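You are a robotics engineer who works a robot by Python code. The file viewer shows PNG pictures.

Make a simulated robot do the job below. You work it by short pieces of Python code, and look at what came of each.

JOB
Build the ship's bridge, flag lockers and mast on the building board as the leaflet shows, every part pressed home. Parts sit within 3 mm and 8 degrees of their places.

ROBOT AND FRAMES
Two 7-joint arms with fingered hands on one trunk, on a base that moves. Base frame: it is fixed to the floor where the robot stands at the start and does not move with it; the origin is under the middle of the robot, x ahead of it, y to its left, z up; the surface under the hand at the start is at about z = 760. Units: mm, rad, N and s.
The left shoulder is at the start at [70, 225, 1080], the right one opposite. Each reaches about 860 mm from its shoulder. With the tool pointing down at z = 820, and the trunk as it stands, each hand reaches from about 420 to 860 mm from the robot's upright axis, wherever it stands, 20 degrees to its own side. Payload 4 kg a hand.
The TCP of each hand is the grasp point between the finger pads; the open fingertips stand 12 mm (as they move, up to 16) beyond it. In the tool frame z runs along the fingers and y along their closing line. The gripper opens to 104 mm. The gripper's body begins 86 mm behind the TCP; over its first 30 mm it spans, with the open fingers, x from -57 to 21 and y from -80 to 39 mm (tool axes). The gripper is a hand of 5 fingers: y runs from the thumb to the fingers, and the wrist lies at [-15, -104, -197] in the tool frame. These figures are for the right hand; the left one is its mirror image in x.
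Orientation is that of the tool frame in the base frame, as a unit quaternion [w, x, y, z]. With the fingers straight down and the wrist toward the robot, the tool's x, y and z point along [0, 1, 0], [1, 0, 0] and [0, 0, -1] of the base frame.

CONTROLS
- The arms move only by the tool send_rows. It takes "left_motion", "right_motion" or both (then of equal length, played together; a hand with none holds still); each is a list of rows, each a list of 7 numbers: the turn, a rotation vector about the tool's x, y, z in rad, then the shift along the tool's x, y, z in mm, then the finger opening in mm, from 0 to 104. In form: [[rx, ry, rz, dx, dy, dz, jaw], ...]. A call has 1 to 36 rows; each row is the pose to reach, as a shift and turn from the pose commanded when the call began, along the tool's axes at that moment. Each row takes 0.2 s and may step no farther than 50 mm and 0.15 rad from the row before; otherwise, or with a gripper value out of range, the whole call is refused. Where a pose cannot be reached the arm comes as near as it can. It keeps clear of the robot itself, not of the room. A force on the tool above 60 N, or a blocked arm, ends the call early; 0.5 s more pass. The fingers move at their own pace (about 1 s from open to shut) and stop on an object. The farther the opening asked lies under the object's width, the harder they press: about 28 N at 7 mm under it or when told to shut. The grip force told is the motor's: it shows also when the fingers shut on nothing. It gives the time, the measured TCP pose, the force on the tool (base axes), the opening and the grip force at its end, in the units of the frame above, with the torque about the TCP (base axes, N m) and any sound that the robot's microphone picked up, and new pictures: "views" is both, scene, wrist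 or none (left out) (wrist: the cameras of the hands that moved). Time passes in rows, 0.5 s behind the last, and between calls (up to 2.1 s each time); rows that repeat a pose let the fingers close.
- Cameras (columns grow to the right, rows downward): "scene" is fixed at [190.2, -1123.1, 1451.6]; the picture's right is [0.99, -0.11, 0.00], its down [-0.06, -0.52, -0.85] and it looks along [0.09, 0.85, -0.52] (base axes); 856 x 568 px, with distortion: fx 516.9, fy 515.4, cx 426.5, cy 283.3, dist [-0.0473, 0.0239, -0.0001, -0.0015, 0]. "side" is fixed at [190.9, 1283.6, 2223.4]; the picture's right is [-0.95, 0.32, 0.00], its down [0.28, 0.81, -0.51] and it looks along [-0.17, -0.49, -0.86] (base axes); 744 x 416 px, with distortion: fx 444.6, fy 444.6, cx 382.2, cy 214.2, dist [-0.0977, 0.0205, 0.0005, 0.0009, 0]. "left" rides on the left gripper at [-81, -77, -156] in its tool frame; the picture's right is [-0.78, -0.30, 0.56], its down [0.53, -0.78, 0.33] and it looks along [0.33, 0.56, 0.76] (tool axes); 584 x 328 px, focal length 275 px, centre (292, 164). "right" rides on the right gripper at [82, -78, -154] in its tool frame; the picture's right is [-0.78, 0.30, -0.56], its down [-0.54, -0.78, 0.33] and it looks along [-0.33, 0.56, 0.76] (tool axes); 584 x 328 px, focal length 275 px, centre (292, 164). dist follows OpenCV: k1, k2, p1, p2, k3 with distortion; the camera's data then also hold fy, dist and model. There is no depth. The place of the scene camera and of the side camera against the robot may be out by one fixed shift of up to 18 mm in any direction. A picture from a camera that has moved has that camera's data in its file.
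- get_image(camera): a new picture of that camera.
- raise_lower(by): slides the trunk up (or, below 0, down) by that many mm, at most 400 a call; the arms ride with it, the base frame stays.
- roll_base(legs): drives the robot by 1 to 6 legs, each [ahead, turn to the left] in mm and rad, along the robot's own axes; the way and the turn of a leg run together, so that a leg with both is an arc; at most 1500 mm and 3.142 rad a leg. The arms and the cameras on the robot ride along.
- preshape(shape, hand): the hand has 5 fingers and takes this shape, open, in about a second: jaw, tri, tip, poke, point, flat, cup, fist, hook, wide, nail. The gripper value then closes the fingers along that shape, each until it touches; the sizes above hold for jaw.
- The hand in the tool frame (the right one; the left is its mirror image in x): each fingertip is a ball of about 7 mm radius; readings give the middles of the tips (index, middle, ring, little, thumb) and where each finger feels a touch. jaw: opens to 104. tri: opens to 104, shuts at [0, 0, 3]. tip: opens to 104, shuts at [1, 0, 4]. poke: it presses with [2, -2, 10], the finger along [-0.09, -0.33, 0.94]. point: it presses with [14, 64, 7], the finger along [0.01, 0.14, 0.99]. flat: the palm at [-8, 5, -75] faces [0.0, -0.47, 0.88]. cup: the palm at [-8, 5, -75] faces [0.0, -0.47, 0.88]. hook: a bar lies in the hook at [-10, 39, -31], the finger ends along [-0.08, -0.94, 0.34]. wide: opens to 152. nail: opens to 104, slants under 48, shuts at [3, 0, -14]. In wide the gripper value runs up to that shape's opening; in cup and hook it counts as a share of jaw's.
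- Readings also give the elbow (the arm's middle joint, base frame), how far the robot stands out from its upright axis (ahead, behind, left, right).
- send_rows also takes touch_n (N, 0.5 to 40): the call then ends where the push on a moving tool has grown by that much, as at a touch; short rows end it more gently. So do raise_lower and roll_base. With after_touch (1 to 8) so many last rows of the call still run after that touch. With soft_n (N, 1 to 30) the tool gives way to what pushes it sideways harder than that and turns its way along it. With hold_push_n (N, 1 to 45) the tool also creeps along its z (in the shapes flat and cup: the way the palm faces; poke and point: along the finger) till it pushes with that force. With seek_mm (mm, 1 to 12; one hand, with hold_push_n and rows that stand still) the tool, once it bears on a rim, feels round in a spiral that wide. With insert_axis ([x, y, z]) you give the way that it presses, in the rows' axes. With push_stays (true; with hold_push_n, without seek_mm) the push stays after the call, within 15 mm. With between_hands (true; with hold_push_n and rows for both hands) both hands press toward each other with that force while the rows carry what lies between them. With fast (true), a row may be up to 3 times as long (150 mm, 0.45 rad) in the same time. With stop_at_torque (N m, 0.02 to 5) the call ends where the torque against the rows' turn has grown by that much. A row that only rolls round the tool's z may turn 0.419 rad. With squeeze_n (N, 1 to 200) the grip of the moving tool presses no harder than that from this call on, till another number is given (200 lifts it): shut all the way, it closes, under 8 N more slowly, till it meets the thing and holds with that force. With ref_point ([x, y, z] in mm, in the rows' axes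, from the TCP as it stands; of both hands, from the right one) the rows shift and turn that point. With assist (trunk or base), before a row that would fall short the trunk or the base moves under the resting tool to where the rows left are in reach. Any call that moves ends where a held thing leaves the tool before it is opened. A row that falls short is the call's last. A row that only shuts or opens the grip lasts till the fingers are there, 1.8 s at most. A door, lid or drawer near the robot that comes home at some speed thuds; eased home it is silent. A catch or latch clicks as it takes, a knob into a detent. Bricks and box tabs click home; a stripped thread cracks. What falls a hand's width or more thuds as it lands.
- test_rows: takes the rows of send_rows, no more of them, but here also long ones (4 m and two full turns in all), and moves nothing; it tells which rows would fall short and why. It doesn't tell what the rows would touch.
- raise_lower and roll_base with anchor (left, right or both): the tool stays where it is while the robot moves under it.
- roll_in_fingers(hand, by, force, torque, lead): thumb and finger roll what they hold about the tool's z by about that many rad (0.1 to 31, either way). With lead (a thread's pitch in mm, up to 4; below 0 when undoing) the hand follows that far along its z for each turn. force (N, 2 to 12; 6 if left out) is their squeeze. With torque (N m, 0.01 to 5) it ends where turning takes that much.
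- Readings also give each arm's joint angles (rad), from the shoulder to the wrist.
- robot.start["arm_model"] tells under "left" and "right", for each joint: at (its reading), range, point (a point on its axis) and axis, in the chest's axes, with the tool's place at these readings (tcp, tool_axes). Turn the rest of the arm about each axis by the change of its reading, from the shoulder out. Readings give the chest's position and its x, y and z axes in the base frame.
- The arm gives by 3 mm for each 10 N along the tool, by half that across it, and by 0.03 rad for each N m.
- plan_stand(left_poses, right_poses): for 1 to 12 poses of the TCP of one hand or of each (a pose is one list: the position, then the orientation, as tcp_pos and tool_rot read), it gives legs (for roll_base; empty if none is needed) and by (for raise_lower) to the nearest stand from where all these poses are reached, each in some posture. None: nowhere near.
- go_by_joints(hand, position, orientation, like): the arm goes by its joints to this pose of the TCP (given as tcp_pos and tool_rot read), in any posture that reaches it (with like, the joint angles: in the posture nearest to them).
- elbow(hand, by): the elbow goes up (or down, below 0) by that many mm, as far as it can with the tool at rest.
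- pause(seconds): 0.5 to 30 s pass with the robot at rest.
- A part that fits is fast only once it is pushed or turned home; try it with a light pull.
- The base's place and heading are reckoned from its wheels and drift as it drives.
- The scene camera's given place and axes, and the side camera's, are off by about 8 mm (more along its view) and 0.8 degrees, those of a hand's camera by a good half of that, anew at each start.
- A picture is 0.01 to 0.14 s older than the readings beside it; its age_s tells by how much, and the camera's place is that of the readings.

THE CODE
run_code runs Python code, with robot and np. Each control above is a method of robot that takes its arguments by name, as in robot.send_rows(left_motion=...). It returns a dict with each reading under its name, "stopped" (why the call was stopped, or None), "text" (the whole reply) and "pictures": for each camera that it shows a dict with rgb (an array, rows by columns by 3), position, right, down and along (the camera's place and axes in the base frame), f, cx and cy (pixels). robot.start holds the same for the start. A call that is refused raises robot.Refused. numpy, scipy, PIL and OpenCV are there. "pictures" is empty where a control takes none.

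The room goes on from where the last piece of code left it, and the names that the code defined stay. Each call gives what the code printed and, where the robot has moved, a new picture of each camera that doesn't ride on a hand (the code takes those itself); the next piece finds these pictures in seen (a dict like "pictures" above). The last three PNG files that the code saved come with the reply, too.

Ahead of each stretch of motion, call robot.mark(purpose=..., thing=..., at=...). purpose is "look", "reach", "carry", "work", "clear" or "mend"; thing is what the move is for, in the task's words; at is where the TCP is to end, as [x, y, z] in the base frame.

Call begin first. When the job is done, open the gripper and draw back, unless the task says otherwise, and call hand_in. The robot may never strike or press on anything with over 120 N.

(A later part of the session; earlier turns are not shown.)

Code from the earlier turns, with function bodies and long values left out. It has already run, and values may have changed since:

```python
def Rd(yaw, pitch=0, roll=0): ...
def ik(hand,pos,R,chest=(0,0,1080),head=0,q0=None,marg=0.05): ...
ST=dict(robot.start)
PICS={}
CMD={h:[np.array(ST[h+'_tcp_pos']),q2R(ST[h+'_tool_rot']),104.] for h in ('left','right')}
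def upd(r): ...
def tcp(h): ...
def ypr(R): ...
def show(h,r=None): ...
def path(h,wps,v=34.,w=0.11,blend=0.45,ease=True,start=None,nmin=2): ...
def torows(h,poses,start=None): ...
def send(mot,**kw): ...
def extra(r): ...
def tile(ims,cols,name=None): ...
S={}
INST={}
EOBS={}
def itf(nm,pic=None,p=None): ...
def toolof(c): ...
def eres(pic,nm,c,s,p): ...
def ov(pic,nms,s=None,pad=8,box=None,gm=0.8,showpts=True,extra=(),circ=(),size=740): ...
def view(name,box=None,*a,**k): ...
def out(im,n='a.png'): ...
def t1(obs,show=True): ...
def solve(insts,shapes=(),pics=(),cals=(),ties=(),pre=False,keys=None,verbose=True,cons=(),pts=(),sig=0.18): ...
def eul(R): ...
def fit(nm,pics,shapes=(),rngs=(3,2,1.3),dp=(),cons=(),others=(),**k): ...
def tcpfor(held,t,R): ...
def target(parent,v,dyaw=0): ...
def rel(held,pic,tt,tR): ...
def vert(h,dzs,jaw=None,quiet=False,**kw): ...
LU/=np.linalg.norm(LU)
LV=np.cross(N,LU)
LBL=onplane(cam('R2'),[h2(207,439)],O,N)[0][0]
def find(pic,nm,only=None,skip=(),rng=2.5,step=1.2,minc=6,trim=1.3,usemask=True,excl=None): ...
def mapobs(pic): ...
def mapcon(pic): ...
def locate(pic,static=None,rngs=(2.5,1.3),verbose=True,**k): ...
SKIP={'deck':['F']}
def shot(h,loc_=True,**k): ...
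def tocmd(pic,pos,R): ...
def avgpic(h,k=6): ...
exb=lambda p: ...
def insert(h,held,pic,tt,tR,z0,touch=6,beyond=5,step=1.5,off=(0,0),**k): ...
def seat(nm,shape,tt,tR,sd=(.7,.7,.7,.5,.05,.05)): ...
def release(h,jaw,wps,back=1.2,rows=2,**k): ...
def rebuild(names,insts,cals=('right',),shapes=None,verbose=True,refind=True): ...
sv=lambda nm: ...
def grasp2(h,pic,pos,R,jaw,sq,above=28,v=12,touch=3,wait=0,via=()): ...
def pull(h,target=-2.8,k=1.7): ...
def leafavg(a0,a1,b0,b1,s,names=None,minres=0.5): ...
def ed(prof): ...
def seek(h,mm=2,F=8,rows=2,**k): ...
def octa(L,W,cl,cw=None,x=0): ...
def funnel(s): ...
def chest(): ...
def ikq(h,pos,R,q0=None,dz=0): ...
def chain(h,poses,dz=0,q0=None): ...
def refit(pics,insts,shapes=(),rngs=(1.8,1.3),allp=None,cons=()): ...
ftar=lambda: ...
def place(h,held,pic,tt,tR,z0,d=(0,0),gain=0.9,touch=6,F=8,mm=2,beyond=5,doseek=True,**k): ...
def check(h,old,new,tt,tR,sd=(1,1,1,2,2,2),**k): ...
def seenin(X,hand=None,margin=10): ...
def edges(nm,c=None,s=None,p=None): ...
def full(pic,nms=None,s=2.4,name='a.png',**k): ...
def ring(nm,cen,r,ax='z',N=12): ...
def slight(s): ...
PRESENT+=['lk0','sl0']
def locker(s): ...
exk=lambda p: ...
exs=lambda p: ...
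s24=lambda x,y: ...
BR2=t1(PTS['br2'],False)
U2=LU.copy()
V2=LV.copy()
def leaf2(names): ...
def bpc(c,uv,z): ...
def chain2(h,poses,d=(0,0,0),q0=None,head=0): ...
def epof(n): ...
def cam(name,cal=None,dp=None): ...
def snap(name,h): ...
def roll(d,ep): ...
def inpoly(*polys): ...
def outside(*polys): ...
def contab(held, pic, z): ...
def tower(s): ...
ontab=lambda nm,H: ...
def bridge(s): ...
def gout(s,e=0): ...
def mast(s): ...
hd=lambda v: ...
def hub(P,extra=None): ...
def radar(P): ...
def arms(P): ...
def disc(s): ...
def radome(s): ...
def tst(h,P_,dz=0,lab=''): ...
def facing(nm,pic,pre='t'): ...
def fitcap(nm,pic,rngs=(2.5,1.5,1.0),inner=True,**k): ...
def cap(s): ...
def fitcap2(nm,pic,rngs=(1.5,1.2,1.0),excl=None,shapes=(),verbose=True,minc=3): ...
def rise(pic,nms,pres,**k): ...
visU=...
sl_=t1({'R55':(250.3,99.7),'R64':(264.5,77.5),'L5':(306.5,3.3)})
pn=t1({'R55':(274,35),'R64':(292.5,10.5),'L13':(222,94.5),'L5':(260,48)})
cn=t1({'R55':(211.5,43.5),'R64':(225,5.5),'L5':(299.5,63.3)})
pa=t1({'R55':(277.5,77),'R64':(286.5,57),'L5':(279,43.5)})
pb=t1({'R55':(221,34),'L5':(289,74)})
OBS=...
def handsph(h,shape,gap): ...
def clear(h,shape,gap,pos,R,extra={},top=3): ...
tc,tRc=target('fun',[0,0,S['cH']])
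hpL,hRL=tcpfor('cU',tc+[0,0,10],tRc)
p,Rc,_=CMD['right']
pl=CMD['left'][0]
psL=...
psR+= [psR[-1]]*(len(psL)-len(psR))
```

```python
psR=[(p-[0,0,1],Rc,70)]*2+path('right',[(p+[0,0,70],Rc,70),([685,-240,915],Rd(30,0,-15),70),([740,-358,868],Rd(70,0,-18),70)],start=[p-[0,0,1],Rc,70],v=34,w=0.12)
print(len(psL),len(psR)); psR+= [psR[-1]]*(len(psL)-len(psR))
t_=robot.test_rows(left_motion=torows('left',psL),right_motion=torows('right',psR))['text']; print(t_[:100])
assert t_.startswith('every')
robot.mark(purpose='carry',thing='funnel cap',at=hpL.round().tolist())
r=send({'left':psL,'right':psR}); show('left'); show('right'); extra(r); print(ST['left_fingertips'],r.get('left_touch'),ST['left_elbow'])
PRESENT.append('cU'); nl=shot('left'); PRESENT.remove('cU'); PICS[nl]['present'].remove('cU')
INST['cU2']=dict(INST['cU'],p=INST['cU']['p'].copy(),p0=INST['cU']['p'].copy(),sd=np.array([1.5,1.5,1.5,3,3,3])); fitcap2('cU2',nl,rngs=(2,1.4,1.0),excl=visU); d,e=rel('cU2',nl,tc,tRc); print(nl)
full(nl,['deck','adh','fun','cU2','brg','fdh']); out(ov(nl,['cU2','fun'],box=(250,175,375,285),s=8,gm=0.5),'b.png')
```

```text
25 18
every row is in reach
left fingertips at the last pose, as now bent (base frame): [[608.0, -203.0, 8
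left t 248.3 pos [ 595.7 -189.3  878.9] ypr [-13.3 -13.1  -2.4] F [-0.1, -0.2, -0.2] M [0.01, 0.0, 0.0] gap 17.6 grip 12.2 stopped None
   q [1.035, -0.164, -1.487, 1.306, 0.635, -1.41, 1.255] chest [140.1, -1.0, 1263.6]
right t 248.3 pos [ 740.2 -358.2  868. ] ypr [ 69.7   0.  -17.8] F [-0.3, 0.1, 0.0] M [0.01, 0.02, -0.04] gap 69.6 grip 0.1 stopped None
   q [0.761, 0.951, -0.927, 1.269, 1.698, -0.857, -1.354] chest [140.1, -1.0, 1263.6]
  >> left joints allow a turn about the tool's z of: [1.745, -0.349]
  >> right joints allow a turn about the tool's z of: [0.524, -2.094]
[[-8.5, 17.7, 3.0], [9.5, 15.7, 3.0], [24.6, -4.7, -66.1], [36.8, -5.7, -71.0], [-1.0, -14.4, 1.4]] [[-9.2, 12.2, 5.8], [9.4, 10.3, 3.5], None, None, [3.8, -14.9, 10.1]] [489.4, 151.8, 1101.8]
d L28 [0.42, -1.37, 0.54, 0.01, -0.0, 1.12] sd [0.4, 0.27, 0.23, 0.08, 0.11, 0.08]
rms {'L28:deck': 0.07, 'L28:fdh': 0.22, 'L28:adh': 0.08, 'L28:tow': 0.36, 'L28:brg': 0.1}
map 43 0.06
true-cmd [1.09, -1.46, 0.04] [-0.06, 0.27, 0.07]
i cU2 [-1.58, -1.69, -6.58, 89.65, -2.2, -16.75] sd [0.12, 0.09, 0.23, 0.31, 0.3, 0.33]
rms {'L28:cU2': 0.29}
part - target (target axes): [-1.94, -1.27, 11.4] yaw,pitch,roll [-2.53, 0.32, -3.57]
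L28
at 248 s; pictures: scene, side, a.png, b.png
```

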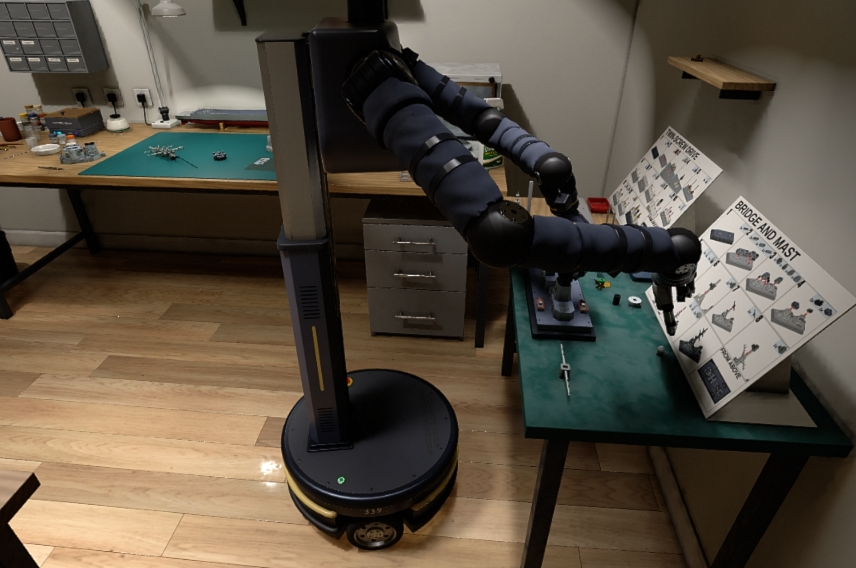

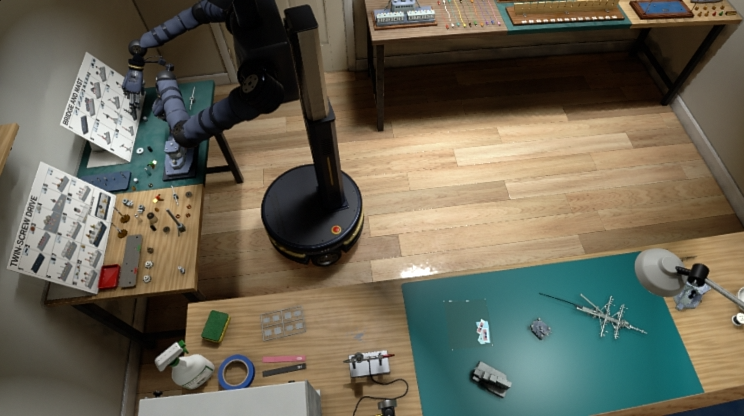

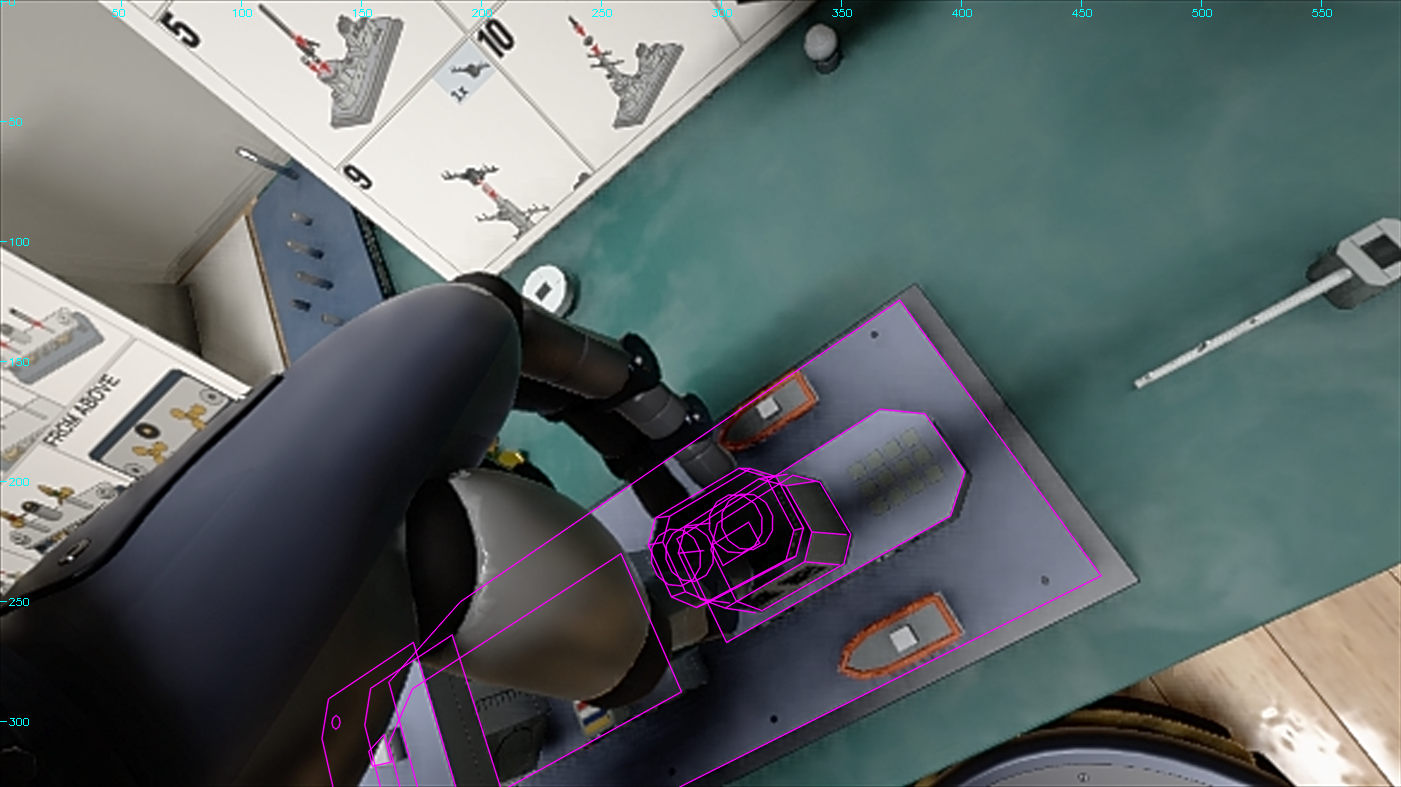

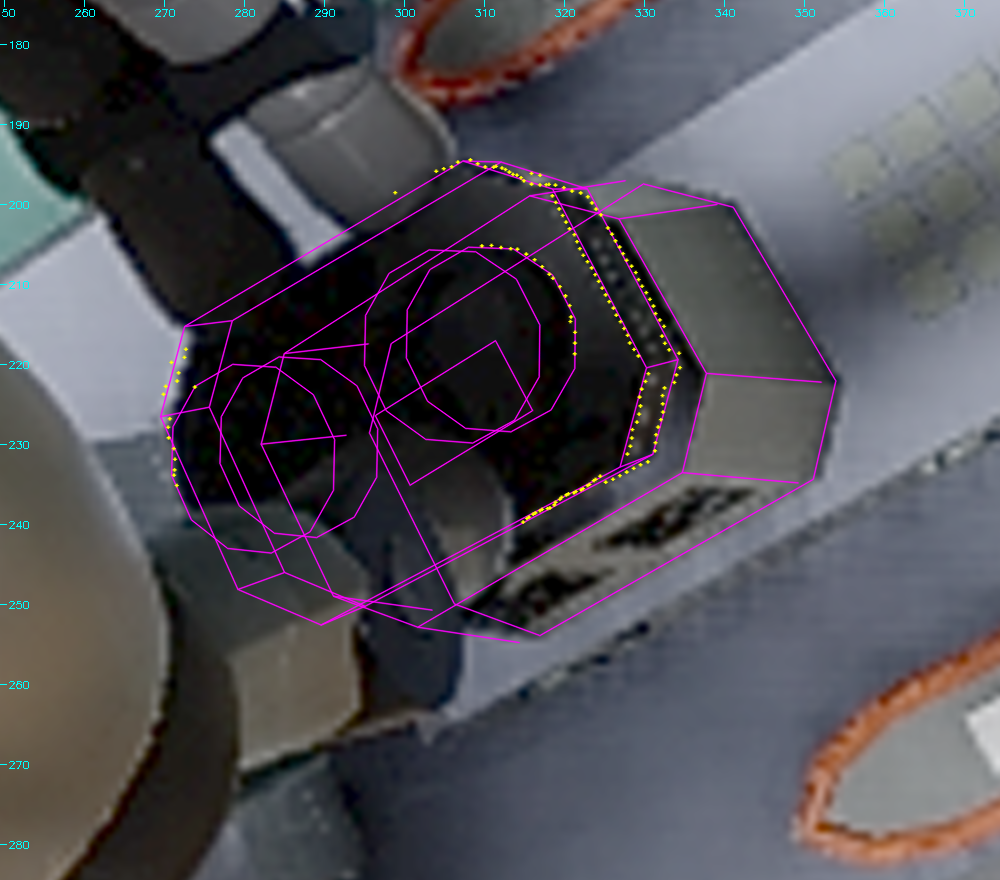

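```python
I=INST['fun']; INST['fun2']=dict(I,p=I['p'].copy(),p0=I['p'].copy(),sd=np.array([1,1,1,1,.05,.05]))
FP=['L13','L14','L9','L10','R42','R43']
for p_ in FP: PICS[p_]['present']=[x for x in PICS[p_]['present'] if x!='fun']
fit('fun2',FP,['kVx','kVl','kVw','kVh'],rngs=(1.5,1.0),only=['t','V']); print(INST['fun']['p'])
for p_ in FP: PICS[p_]['present'].append('fun')
tc,tRc=target('fun2',[S['kVx'],0,S['cH']])
INST['cU2']=dict(INST['cU'],p=INST['cU']['p'].copy(),p0=INST['cU']['p'].copy(),sd=np.array([.3,.3,.12,.4,.25,.25])); fitcap2('cU2',nl,rngs=(1.0,1.0),excl=visU); d,e=rel('cU2',nl,tc,tRc)
tile([ov('L13',['fun2'],size=600),ov(nl,['cU2','fun2'],box=(250,175,375,285),s=6,gm=0.4)],2,'a.png')
```

```text
i fun2 [590.54, -190.2, 853.71, 78.78, 0.03, -0.03] sd [0.02, 0.02, 0.04, 0.08, 0.04, 0.04]
kVx=-0.1(0.0) kVl=14.0(0.0) kVw=6.8(0.0) kVh=4.5(0.0) 
rms {'L13:fun2': 0.09, 'L14:fun2': 0.11, 'L9:fun2': 0.09, 'L10:fun2': 0.08, 'R42:fun2': 0.19, 'R43:fun2': 0.18}
[ 590.7 -190.2  853.5   78.9    0.     0. ]
i cU2 [-1.38, -1.27, -7.71, 91.34, -2.05, -13.94] sd [0.07, 0.05, 0.1, 0.23, 0.18, 0.2]
rms {'L28:cU2': 0.28}
part - target (target axes): [-1.42, -1.36, 10.04] yaw,pitch,roll [-0.75, 0.05, -0.66]
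at 248 s; pictures: a.png
```

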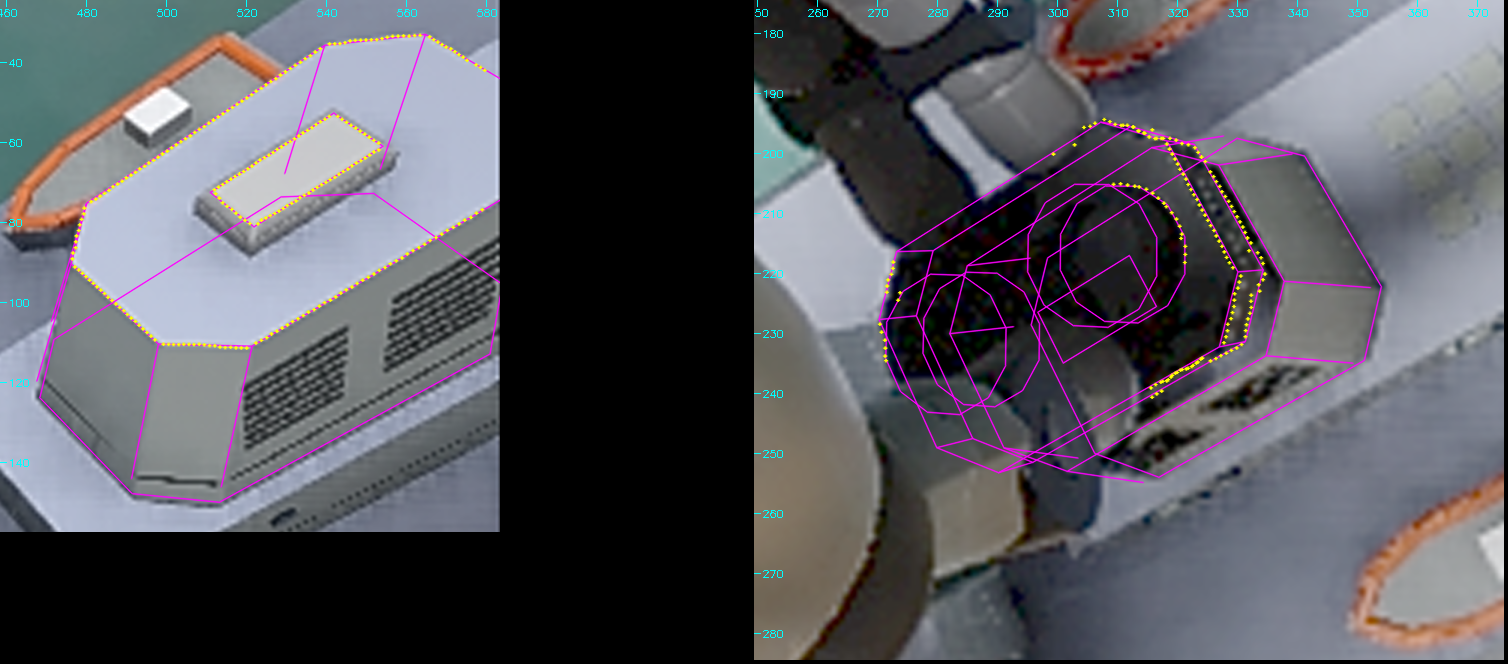

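```python
robot.mark(purpose='work',thing='funnel cap',at=tc.round().tolist())
r=place('left','cU2',nl,tc,tRc,7,d,touch=7,doseek=False); print(r.get('left_touch'))
PRESENT.append('cU2'); nl=shot('left',verbose=False); PRESENT.remove('cU2'); PICS[nl]['present'].remove('cU2')
INST['cU3']=dict(INST['cU2'],p=INST['cU2']['p'].copy(),p0=INST['cU2']['p'].copy(),sd=np.array([1,1,.6,1.5,1,1])); fitcap2('cU3',nl,rngs=(2,1.3,1.0),excl=visU); d,e=rel('cU3',nl,tc,tRc); print(nl)
out(ov(nl,['cU3','fun2'],box=(250,175,375,285),s=7,gm=0.45),'a.png')
```

```text
left t 250.2 pos [ 594.9 -188.7  868.5] ypr [-12.3 -14.   -2.6] F [-0.8, 2.9, 6.4] M [0.02, 0.09, 0.04] gap 18.0 grip 11.9 stopped None
   q [1.063, -0.166, -1.543, 1.276, 0.689, -1.368, 1.293] chest [139.8, -0.4, 1263.0]
  >> left joints allow a turn about the tool's z of: [1.745, -0.349]
  >> heard: snap
by the readings the part is -0.4 above its seat
[[-9.2, 11.8, 5.2], [8.7, 11.1, 3.7], None, None, [4.2, -14.9, 9.8]]
i cU3 [-2.19, -1.12, -6.65, 93.24, -3.45, -14.51] sd [0.13, 0.09, 0.24, 0.32, 0.26, 0.33]
rms {'L29:cU3': 0.21}
part - target (target axes): [-0.1, 0.13, 0.27] yaw,pitch,roll [1.71, -1.61, -0.21]
L29
at 250 s; pictures: scene, side, a.png
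```

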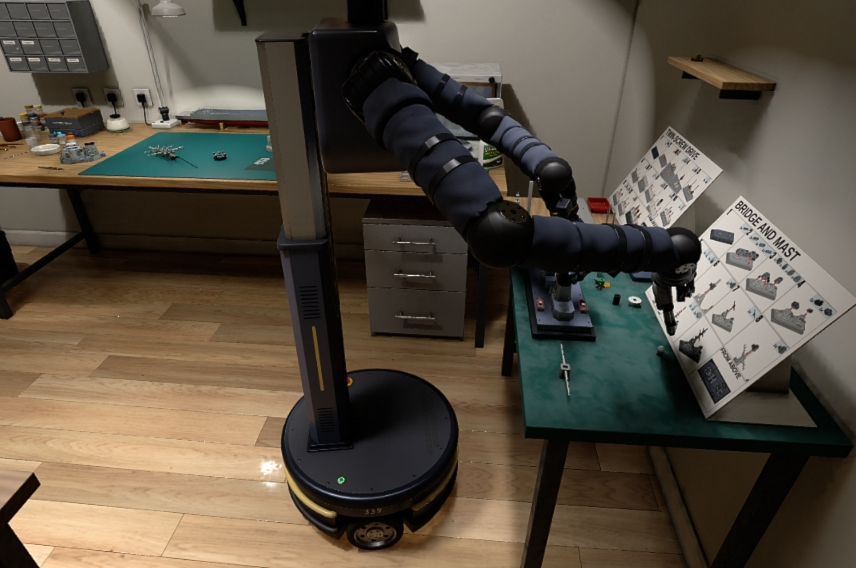

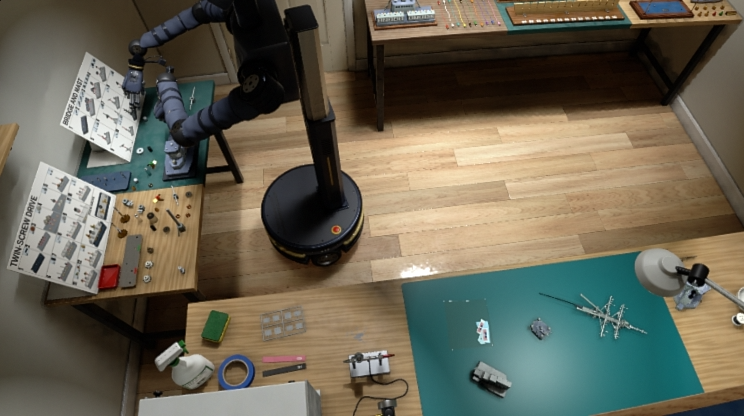

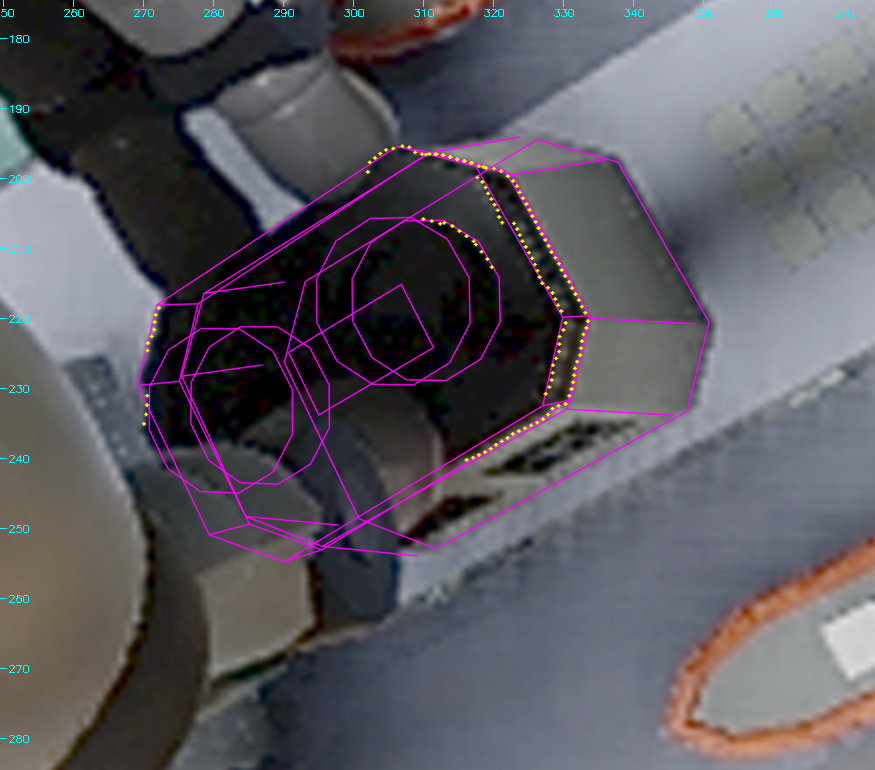

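```python
def pull2(h,target=-1.8,k=1.5,klat=2.2):
    F=np.array(ST.get(h+'_contact_force')); dz=(F[2]-target)/k; lat=np.r_[np.where(abs(F[:2])>1,F[:2]/klat,0),0]; p,R,j=CMD[h]
    r=send({h:[(p+lat*0.6+[0,0,dz*.55],R,j)]+[(p+lat+[0,0,dz],R,j)]*3})
    print(h,'t',ST['time'],'pos',tcp(h)[0],'mean',r.get(h+'_mean force'),'M',ST[h+'_moment'],'gap',ST[h+'_finger_gap'],[l for l in r['text'].split('\n') if 'heard' in l]); return r
r=pull2('left')
nl=shot('left',verbose=False); out(ov(nl,['fun2'],box=(250,175,375,285),s=7,gm=0.45),'a.png'); print(r.get('left_touch'))
```

```text
left t 251.1 pos [ 594.8 -186.8  872.5] mean [-0.07, 0.26, -1.27] M [-0.03, -0.03, 0.02] gap 18.0 ['heard: pop']
[[-7.9, 12.4, 5.4], [9.2, 11.7, 3.6], None, None, [5.0, -14.8, 10.3]]
at 251 s; pictures: scene, side, a.png
```

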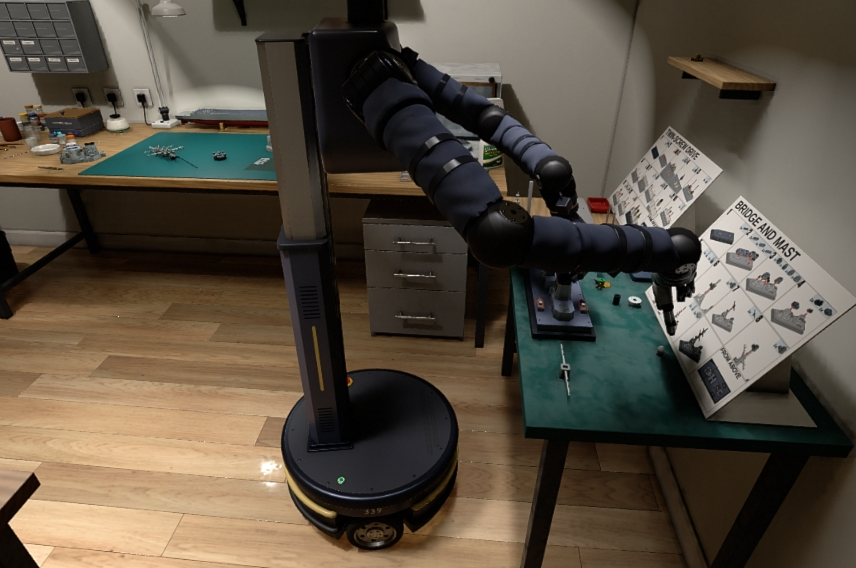

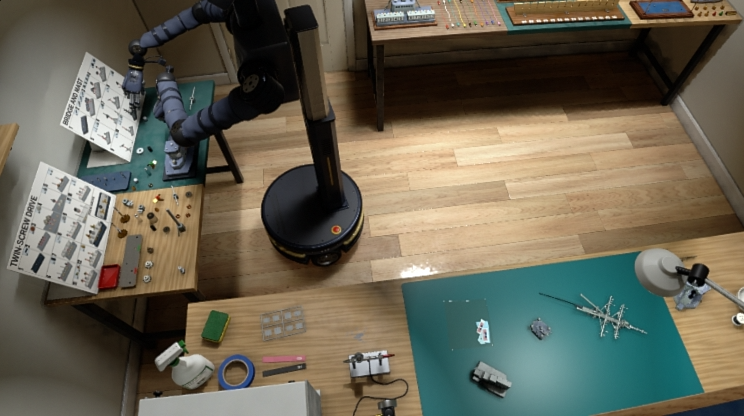

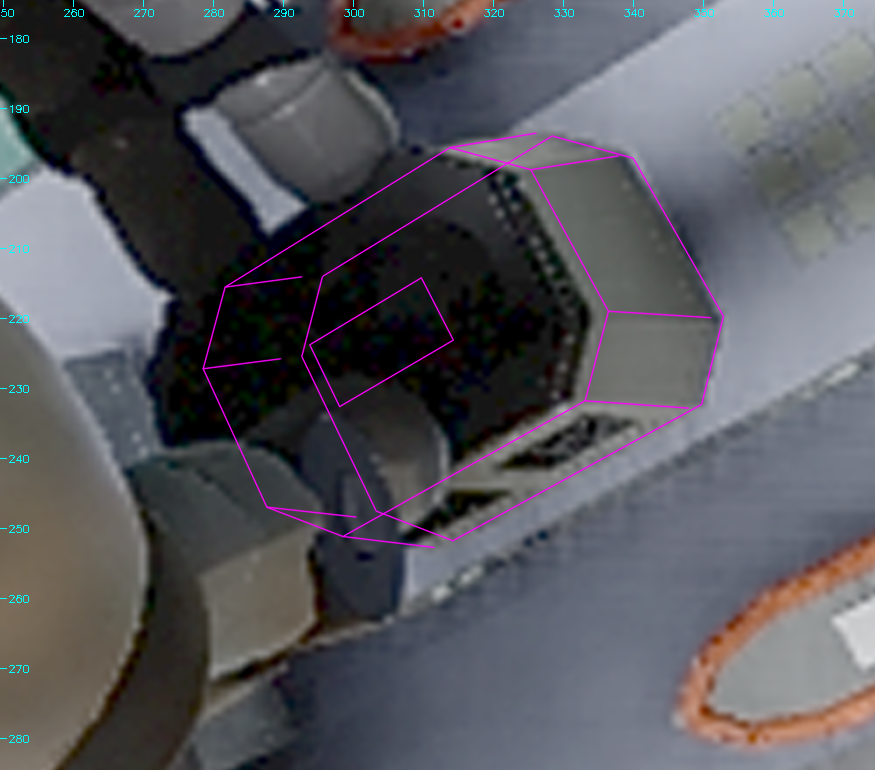

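```python
def rise2(pic,nms,static,pres,**k):
    PICS[pic]['present']=list(pres); locate(pic,static=static,verbose=False)
    for nm in nms:
        I=INST[nm]; PICS[pic]['present']=[x for x in pres if x!=nm]; best=None
        for dz in (0,1.5,3,4.5):
            INST['_t']=dict(I,p=I['p']+[0,0,dz,0,0,0],p0=I['p'].copy(),sd=np.array([.2,.2,5,.3,.5,.5]))
            for rg in (1.5,1.0): find(pic,'_t',rng=rg,minc=4,**k); solve(['_t'],keys=[(pic,'_t')],verbose=False)
            e=eres(pic,'_t',cam(pic),S,INST['_t']['p']); sc_=np.sum(np.exp(-e**2/0.1))
            if best is None or sc_>best[0]: best=(sc_,INST['_t']['p']-I['p'],len(e))
        print(pic,nm,'score %.0f of %d'%(best[0],best[2]),np.round(best[1],2).tolist()); del EOBS[(pic,'_t')]
    PICS[pic]['present']=list(pres)
print(nl)
rise2('L29',['adh','fun'],['deck'],PRESENT+['cU3']); rise2(nl,['adh','fun'],['deck'],PRESENT+['cU3'])
bx=(280,150,430,285); tile([ov('L29',['fun2','adh','deck'],box=bx,s=4.5,gm=0.6,showpts=False),ov(nl,['fun2','adh','deck'],box=bx,s=4.5,gm=0.6,showpts=False)],2,'a.png')
```

```text
L30
L29 adh score 116 of 124 [-0.22, -0.13, -0.27, 0.09, -0.22, 0.02]
L29 fun score 118 of 148 [-0.1, -0.09, -0.2, 0.07, 1.29, 0.77]
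L30 adh score 115 of 123 [-0.2, -0.09, -0.08, 0.04, -0.16, 0.03]
L30 fun score 108 of 150 [-0.06, 0.52, 2.44, 0.14, 1.87, 0.8]
at 251 s; pictures: a.png
```

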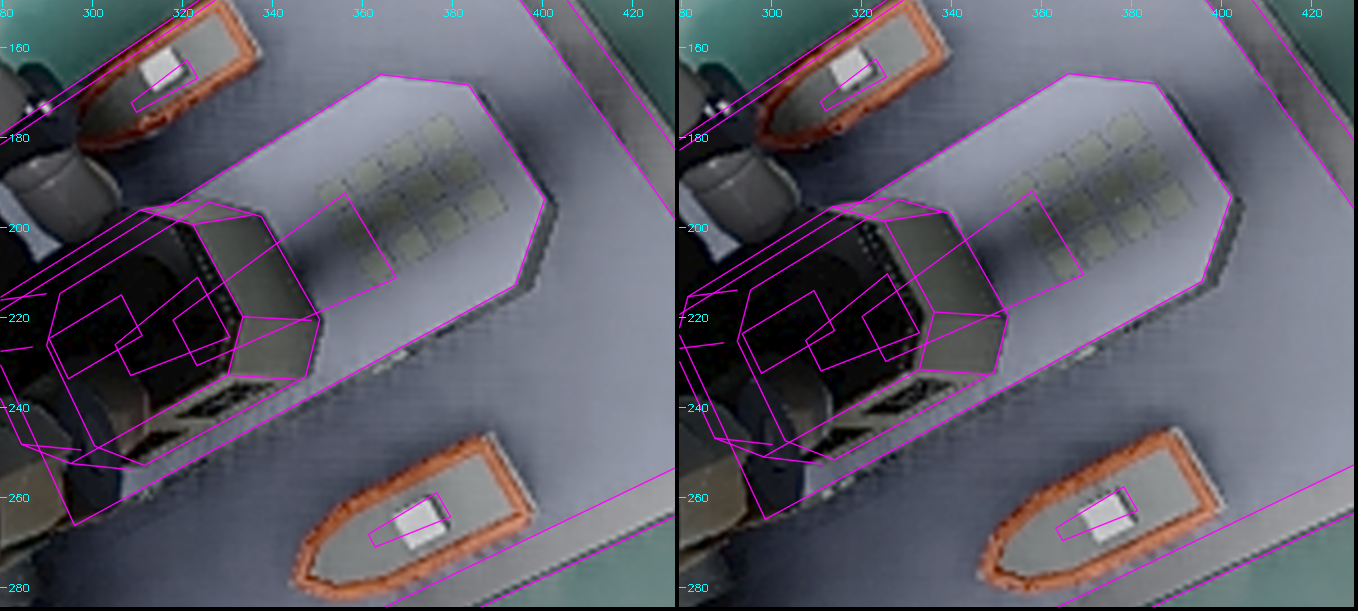

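```python
robot.mark(purpose='mend',thing='funnel',at=[591,-190,846])
tf,tRf=itf('fun2'); gR=Rd(eul(tRf)[0]-90,-3,0); gp=tf+[0,0,-8]+gR@np.array([0,0.8,0])
cp,cR=tocmd('L30',gp,gR); p,Rc,_=CMD['left']; p1=p+[0,-0.6,-2.7]
ps=[(p+[0,-0.3,-1.4],Rc,0),(p1,Rc,0),(p1,Rc,0),(p1,Rc,48),(p1,Rc,48)]+path('left',[(cp+[0,0,14],cR,48),(cp,cR,48)],start=[p1,Rc,48],v=10,w=0.08)
t_=robot.test_rows(left_motion=torows('left',ps))['text']; print(t_[:200]); assert t_.startswith('every')
r=send({'left':ps}); show('left'); extra(r); print(r.get('left_touch'))
seat('cap','cap',tc,tRc); INST['cap']['mark']=False; SKIP['fun']=['V']
nl=shot('left'); print(nl,toolof(cam(nl))[0]-gp); rise2(nl,['fun'],['deck','adh'],PRESENT)
out(ov(nl,['fun2','cap','adh'],box=(230,150,420,295),s=5.5,gm=0.55,showpts=False),'a.png')
```

```text
every row is in reach
left fingertips at the last pose, as now bent (base frame): [[606.0, -201.0, 841.0], [609.0, -183.0, 842.0], [595.0, -164.0, 912.0], [596.0, -152.0, 917.0], [577.0, -187.0, 844.0
left t 254.6 pos [ 590.8 -190.7  845.1] ypr [-11.2  -3.2   0.1] F [0.6, -0.1, -0.6] M [0.03, 0.0, 0.02] gap 48.2 grip 0.1 stopped None
   q [0.981, -0.168, -1.621, 1.337, 0.407, -1.382, 1.426] chest [140.3, -0.7, 1263.3]
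  >> left joints allow a turn about the tool's z of: [2.094, -0.349]
None
d L31 [0.82, -1.43, -0.15, -0.02, 0.53, 0.6] sd [0.38, 0.24, 0.23, 0.06, 0.08, 0.11]
rms {'L31:deck': 0.11, 'L31:fdh': 0.09, 'L31:adh': 0.09, 'L31:tow': 0.17}
map 62 0.05
true-cmd [0.33, -2.97, 0.58] [0.02, -0.22, -0.11]
L31 [-0.9 -1.1 -0.2]
L31 fun score 110 of 145 [0.01, -0.04, 2.67, 0.27, -0.98, -1.77]
at 255 s; pictures: scene, side, a.png
```

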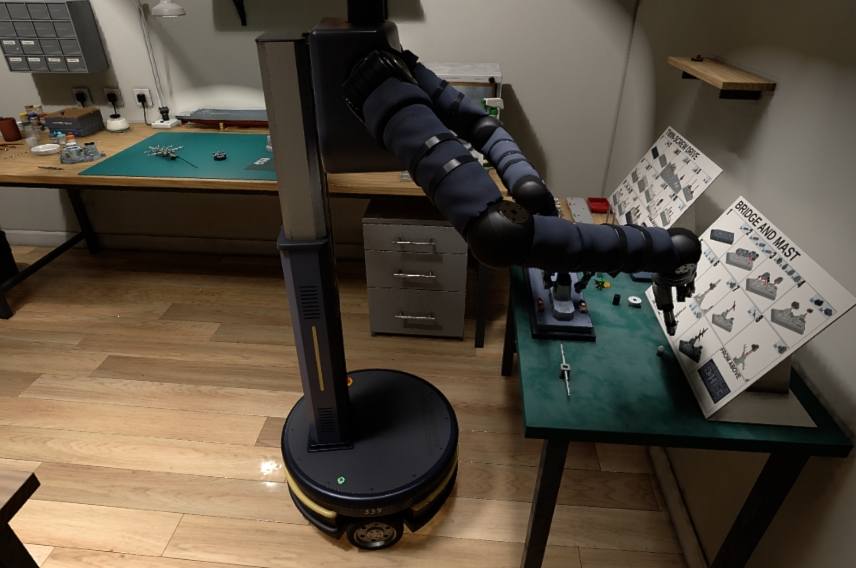

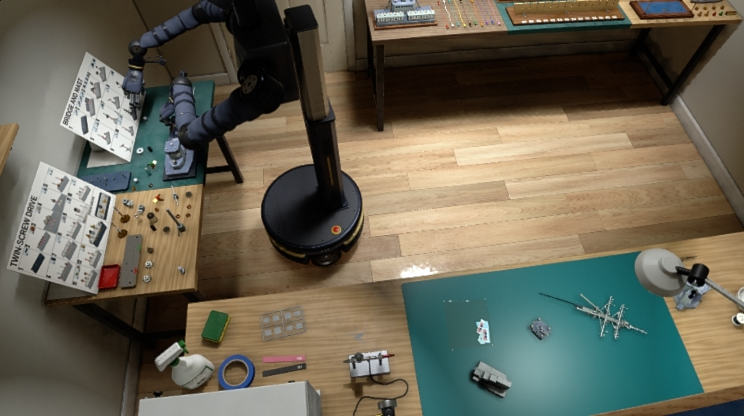

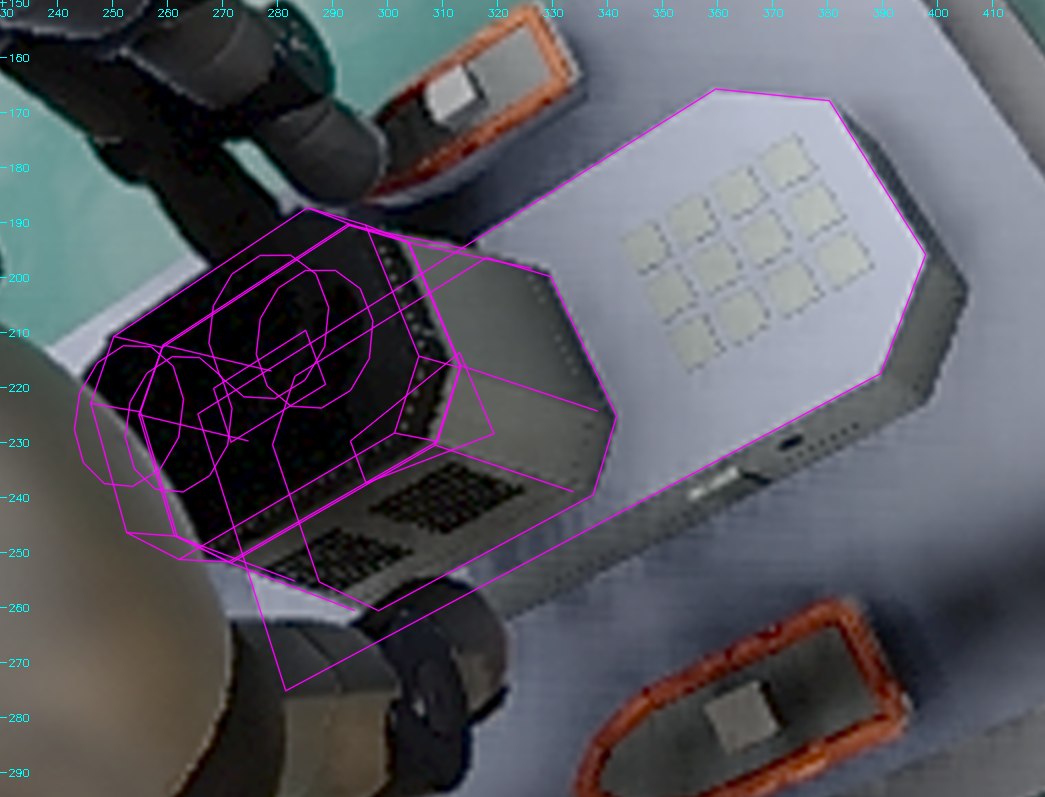

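```python
cp,cR=tocmd('L31',gp,gR)
r=send({'left':[(cp,cR,46),(cp,cR,0),(cp,cR,0)]},squeeze_n=14); show('left'); extra(r); print(ST['left_fingertips'],r.get('left_touch'))
robot.mark(purpose='work',thing='funnel',at=[591,-190,845])
r=vert('left',[-1,-2,-3,-4,-5,-6],touch_n=8); show('left'); print([l for l in r['text'].split('\n') if 'heard' in l])
```

```text
left t 256.3 pos [ 591.8 -189.4  845. ] ypr [-11.3  -2.7   0.1] F [-0.1, 0.1, 1.2] M [-0.02, 0.0, 0.01] gap 25.8 grip 14.1 stopped None
   q [0.983, -0.162, -1.625, 1.344, 0.4, -1.381, 1.429] chest [140.2, -0.8, 1263.3]
  >> left joints allow a turn about the tool's z of: [2.094, -0.349]
[[-9.8, 19.5, 3.7], [8.3, 18.9, 4.5], [24.9, -8.1, -58.2], [35.9, -8.3, -64.1], [-0.1, -22.1, 2.9]] [[-9.0, 13.9, 5.1], [8.9, 14.0, 3.9], None, None, [-0.4, -16.8, 2.9]]
left t 257.6 pos [ 592.4 -188.8  844.6] F [-0.8, -0.9, 8.3] mean None M [-0.02, 0.0, 0.0] gap 25.1 grip 14.2
  >> heard: snap
left t 257.6 pos [ 592.4 -188.8  844.6] ypr [-11.3  -2.7  -0. ] F [-0.8, -0.9, 8.3] M [-0.02, 0.0, 0.0] gap 25.1 grip 14.2 stopped None
   q [0.977, -0.161, -1.625, 1.339, 0.393, -1.374, 1.429] chest [139.4, -0.7, 1263.4]
['heard: snap']
at 258 s; pictures: scene, side
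```

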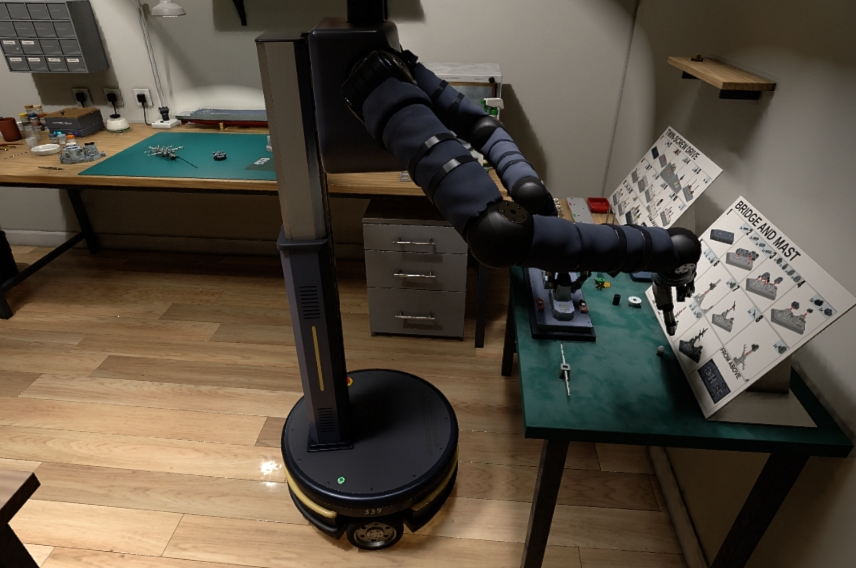

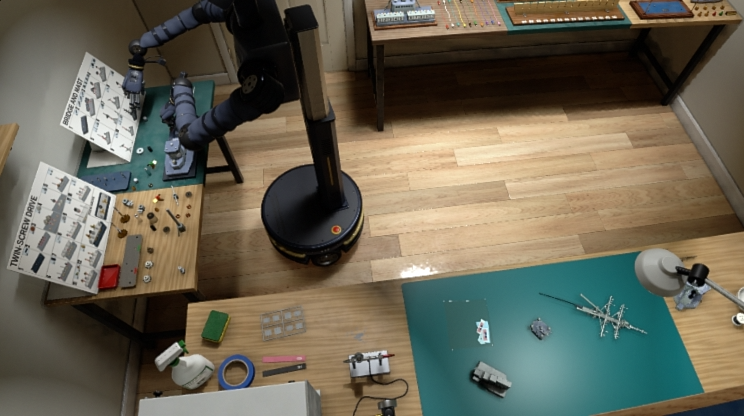

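```python
def pull3(h,N=1.3,extra_=1.6):
    F0=ST[h+'_contact_force'][2]; D=F0/1.45+N/1.45+extra_; a=max(F0,0)/3.0
    dzs=([a/2,a] if a>1.2 else [])+list(np.arange((a if a>1.2 else 0)+0.6,D+0.3,0.6)); z0=tcp(h)[0][2]
    p,R,j=CMD[h]; r=upd(robot.send_rows(**{h+'_motion':torows(h,[(p+[0,0,d],R,j) for d in dzs])},touch_n=max(F0+N,0.8)))
    if r['stopped']:
        import re; k=int(re.search(r'row (\d+)',r['stopped']).group(1)); CMD[h]=[p+[0,0,dzs[max(k-2,0)]],R,j]
    else: CMD[h]=[p+[0,0,dzs[-1]],R,j]
    print(h,'t',ST['time'],'rose %.1f'%(tcp(h)[0][2]-z0),'F',ST[h+'_contact_force'],'rows',len(dzs),r['stopped'] and r['stopped'][:40],[l for l in r['text'].split('\n') if 'heard' in l]); return r
r=pull3('left')
nl=shot('left',verbose=False); print(nl); out(ov(nl,['fun2','cap','adh'],box=(230,150,420,295),s=5.5,gm=0.55,showpts=False),'a.png')
```

```text
left t 260.0 rose 1.0 F [-0.1, -1.3, -2.7] rows 11 None []
L32
at 260 s; pictures: scene, side, a.png
```

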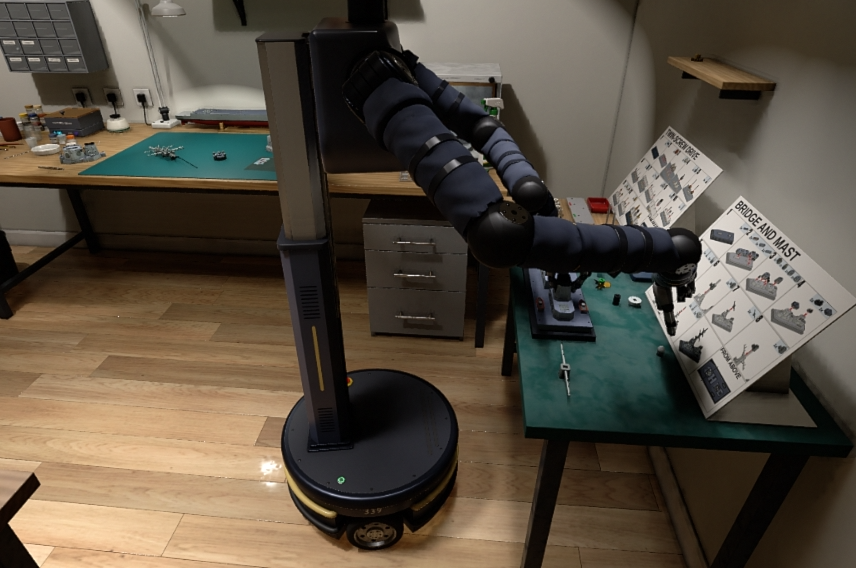

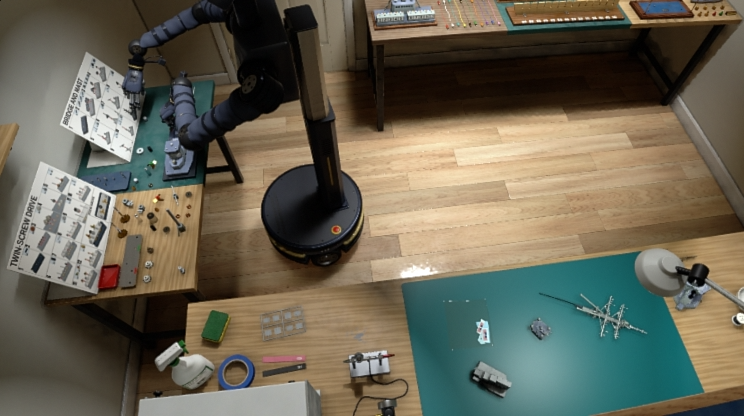

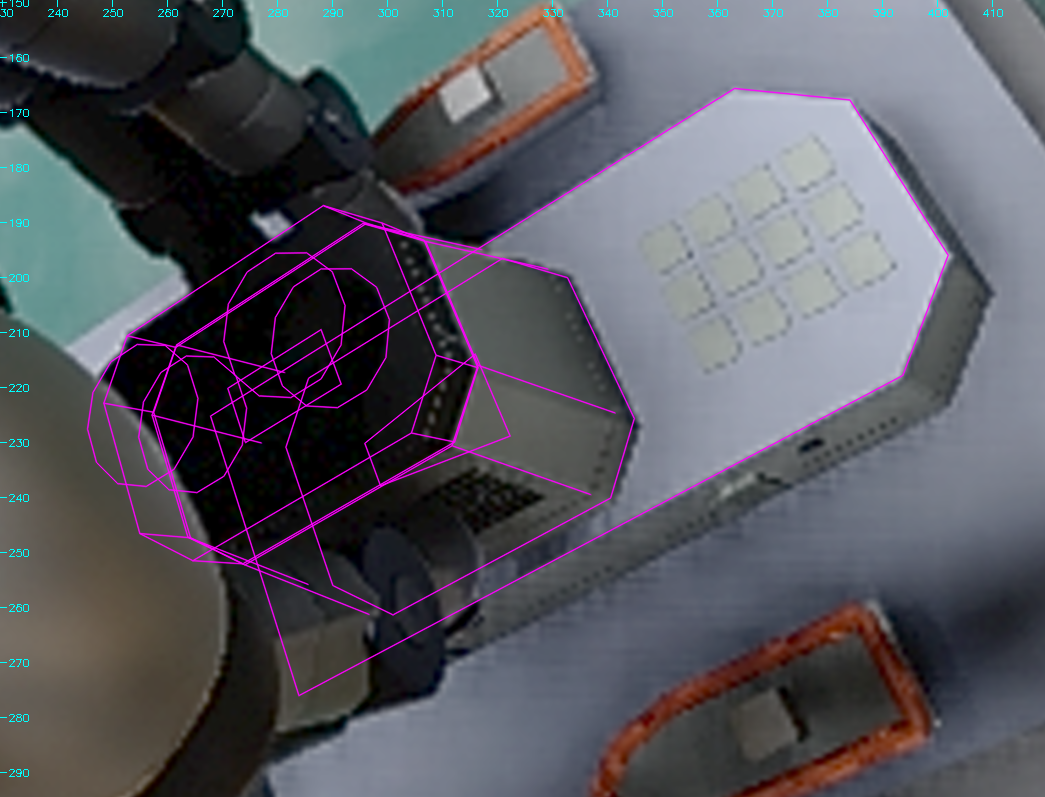

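```python
best=sorted([(clear('left','tip',18,np.array([809.9,-6.6,772.6]),Rd(y,pi,ro),top=1)[0][1],y,pi,ro) for y in range(-70,-35,5) for pi in (0,4) for ro in (8,14,20)],reverse=True); print(best[:6])
y2,pi2,ro2=-50,0,15; print(clear('left','tip',18,np.array([809.9,-6.6,772.6]),Rd(y2,pi2,ro2)))
robot.mark(purpose='clear',thing='funnel',at=[592,-189,912])
p,Rc,_=CMD['left']; p=p-[0,0,1.6]
psL=[(p,Rc,48)]*2+path('left',[(p+[0,0,72],Rc,48),([700,-110,925],Rd(-30,0,8),60),([795,-6,885],Rd(y2,pi2,ro2),70)],start=[p,Rc,48],v=34)
t_=robot.test_rows(left_motion=torows('left',psL))['text']; print(t_[:60]); assert t_.startswith('every')
robot.mark(purpose='reach',thing='radomes',at=[810,-7,773])
r=send({'left':psL}); show('left'); extra(r)
for h in ('left','right'): r=upd(robot.preshape(shape='tip',hand=h)); CMD[h][2]=104
nl=shot('left'); nr=shot('right'); print(nl,nr)
full(nl,['rad2']); full(nr,['rad1'],name='b.png')
```

```text
[(9.7, -55, 4, 20), (9.4, -55, 4, 14), (9.0, -55, 4, 8), (8.9, -60, 4, 20), (8.6, -60, 4, 14), (8.2, -50, 4, 20)]
[('plate', 7.1), ('pin', 7.9), ('cone', 15.1)]
every row is in reach
left fingertips at the last pose, as n
left t 263.4 pos [796.5  -4.9 885.4] ypr [-49.8   0.3  14.9] F [-0.5, 0.9, 0.3] M [0.02, -0.02, -0.02] gap 69.4 grip 0.1 stopped None
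   q [1.236, 0.258, -1.607, 1.197, 0.897, -0.738, 0.237] chest [140.2, -0.0, 1262.9]
  >> left joints allow a turn about the tool's z of: [1.047, -1.745]
d L33 [-0.23, -0.11, -0.85, -0.65, 0.44, 0.23] sd [0.63, 0.77, 0.54, 0.16, 0.18, 0.22]
rms {'L33:deck': 0.06}
map 16 0.02
true-cmd [1.14, -0.48, 0.82] [0.16, 0.3, -0.05]
d R66 [-0.65, 0.26, -0.36, -1.07, -0.56, -0.25] sd [0.55, 0.63, 0.29, 0.14, 0.14, 0.23]
rms {'R66:deck': 0.01}
map 62 0.04
true-cmd [-0.85, -1.59, -0.24] [-0.34, 0.05, 0.28]
L33 R66
at 272 s; pictures: scene, side, a.png, b.png
```

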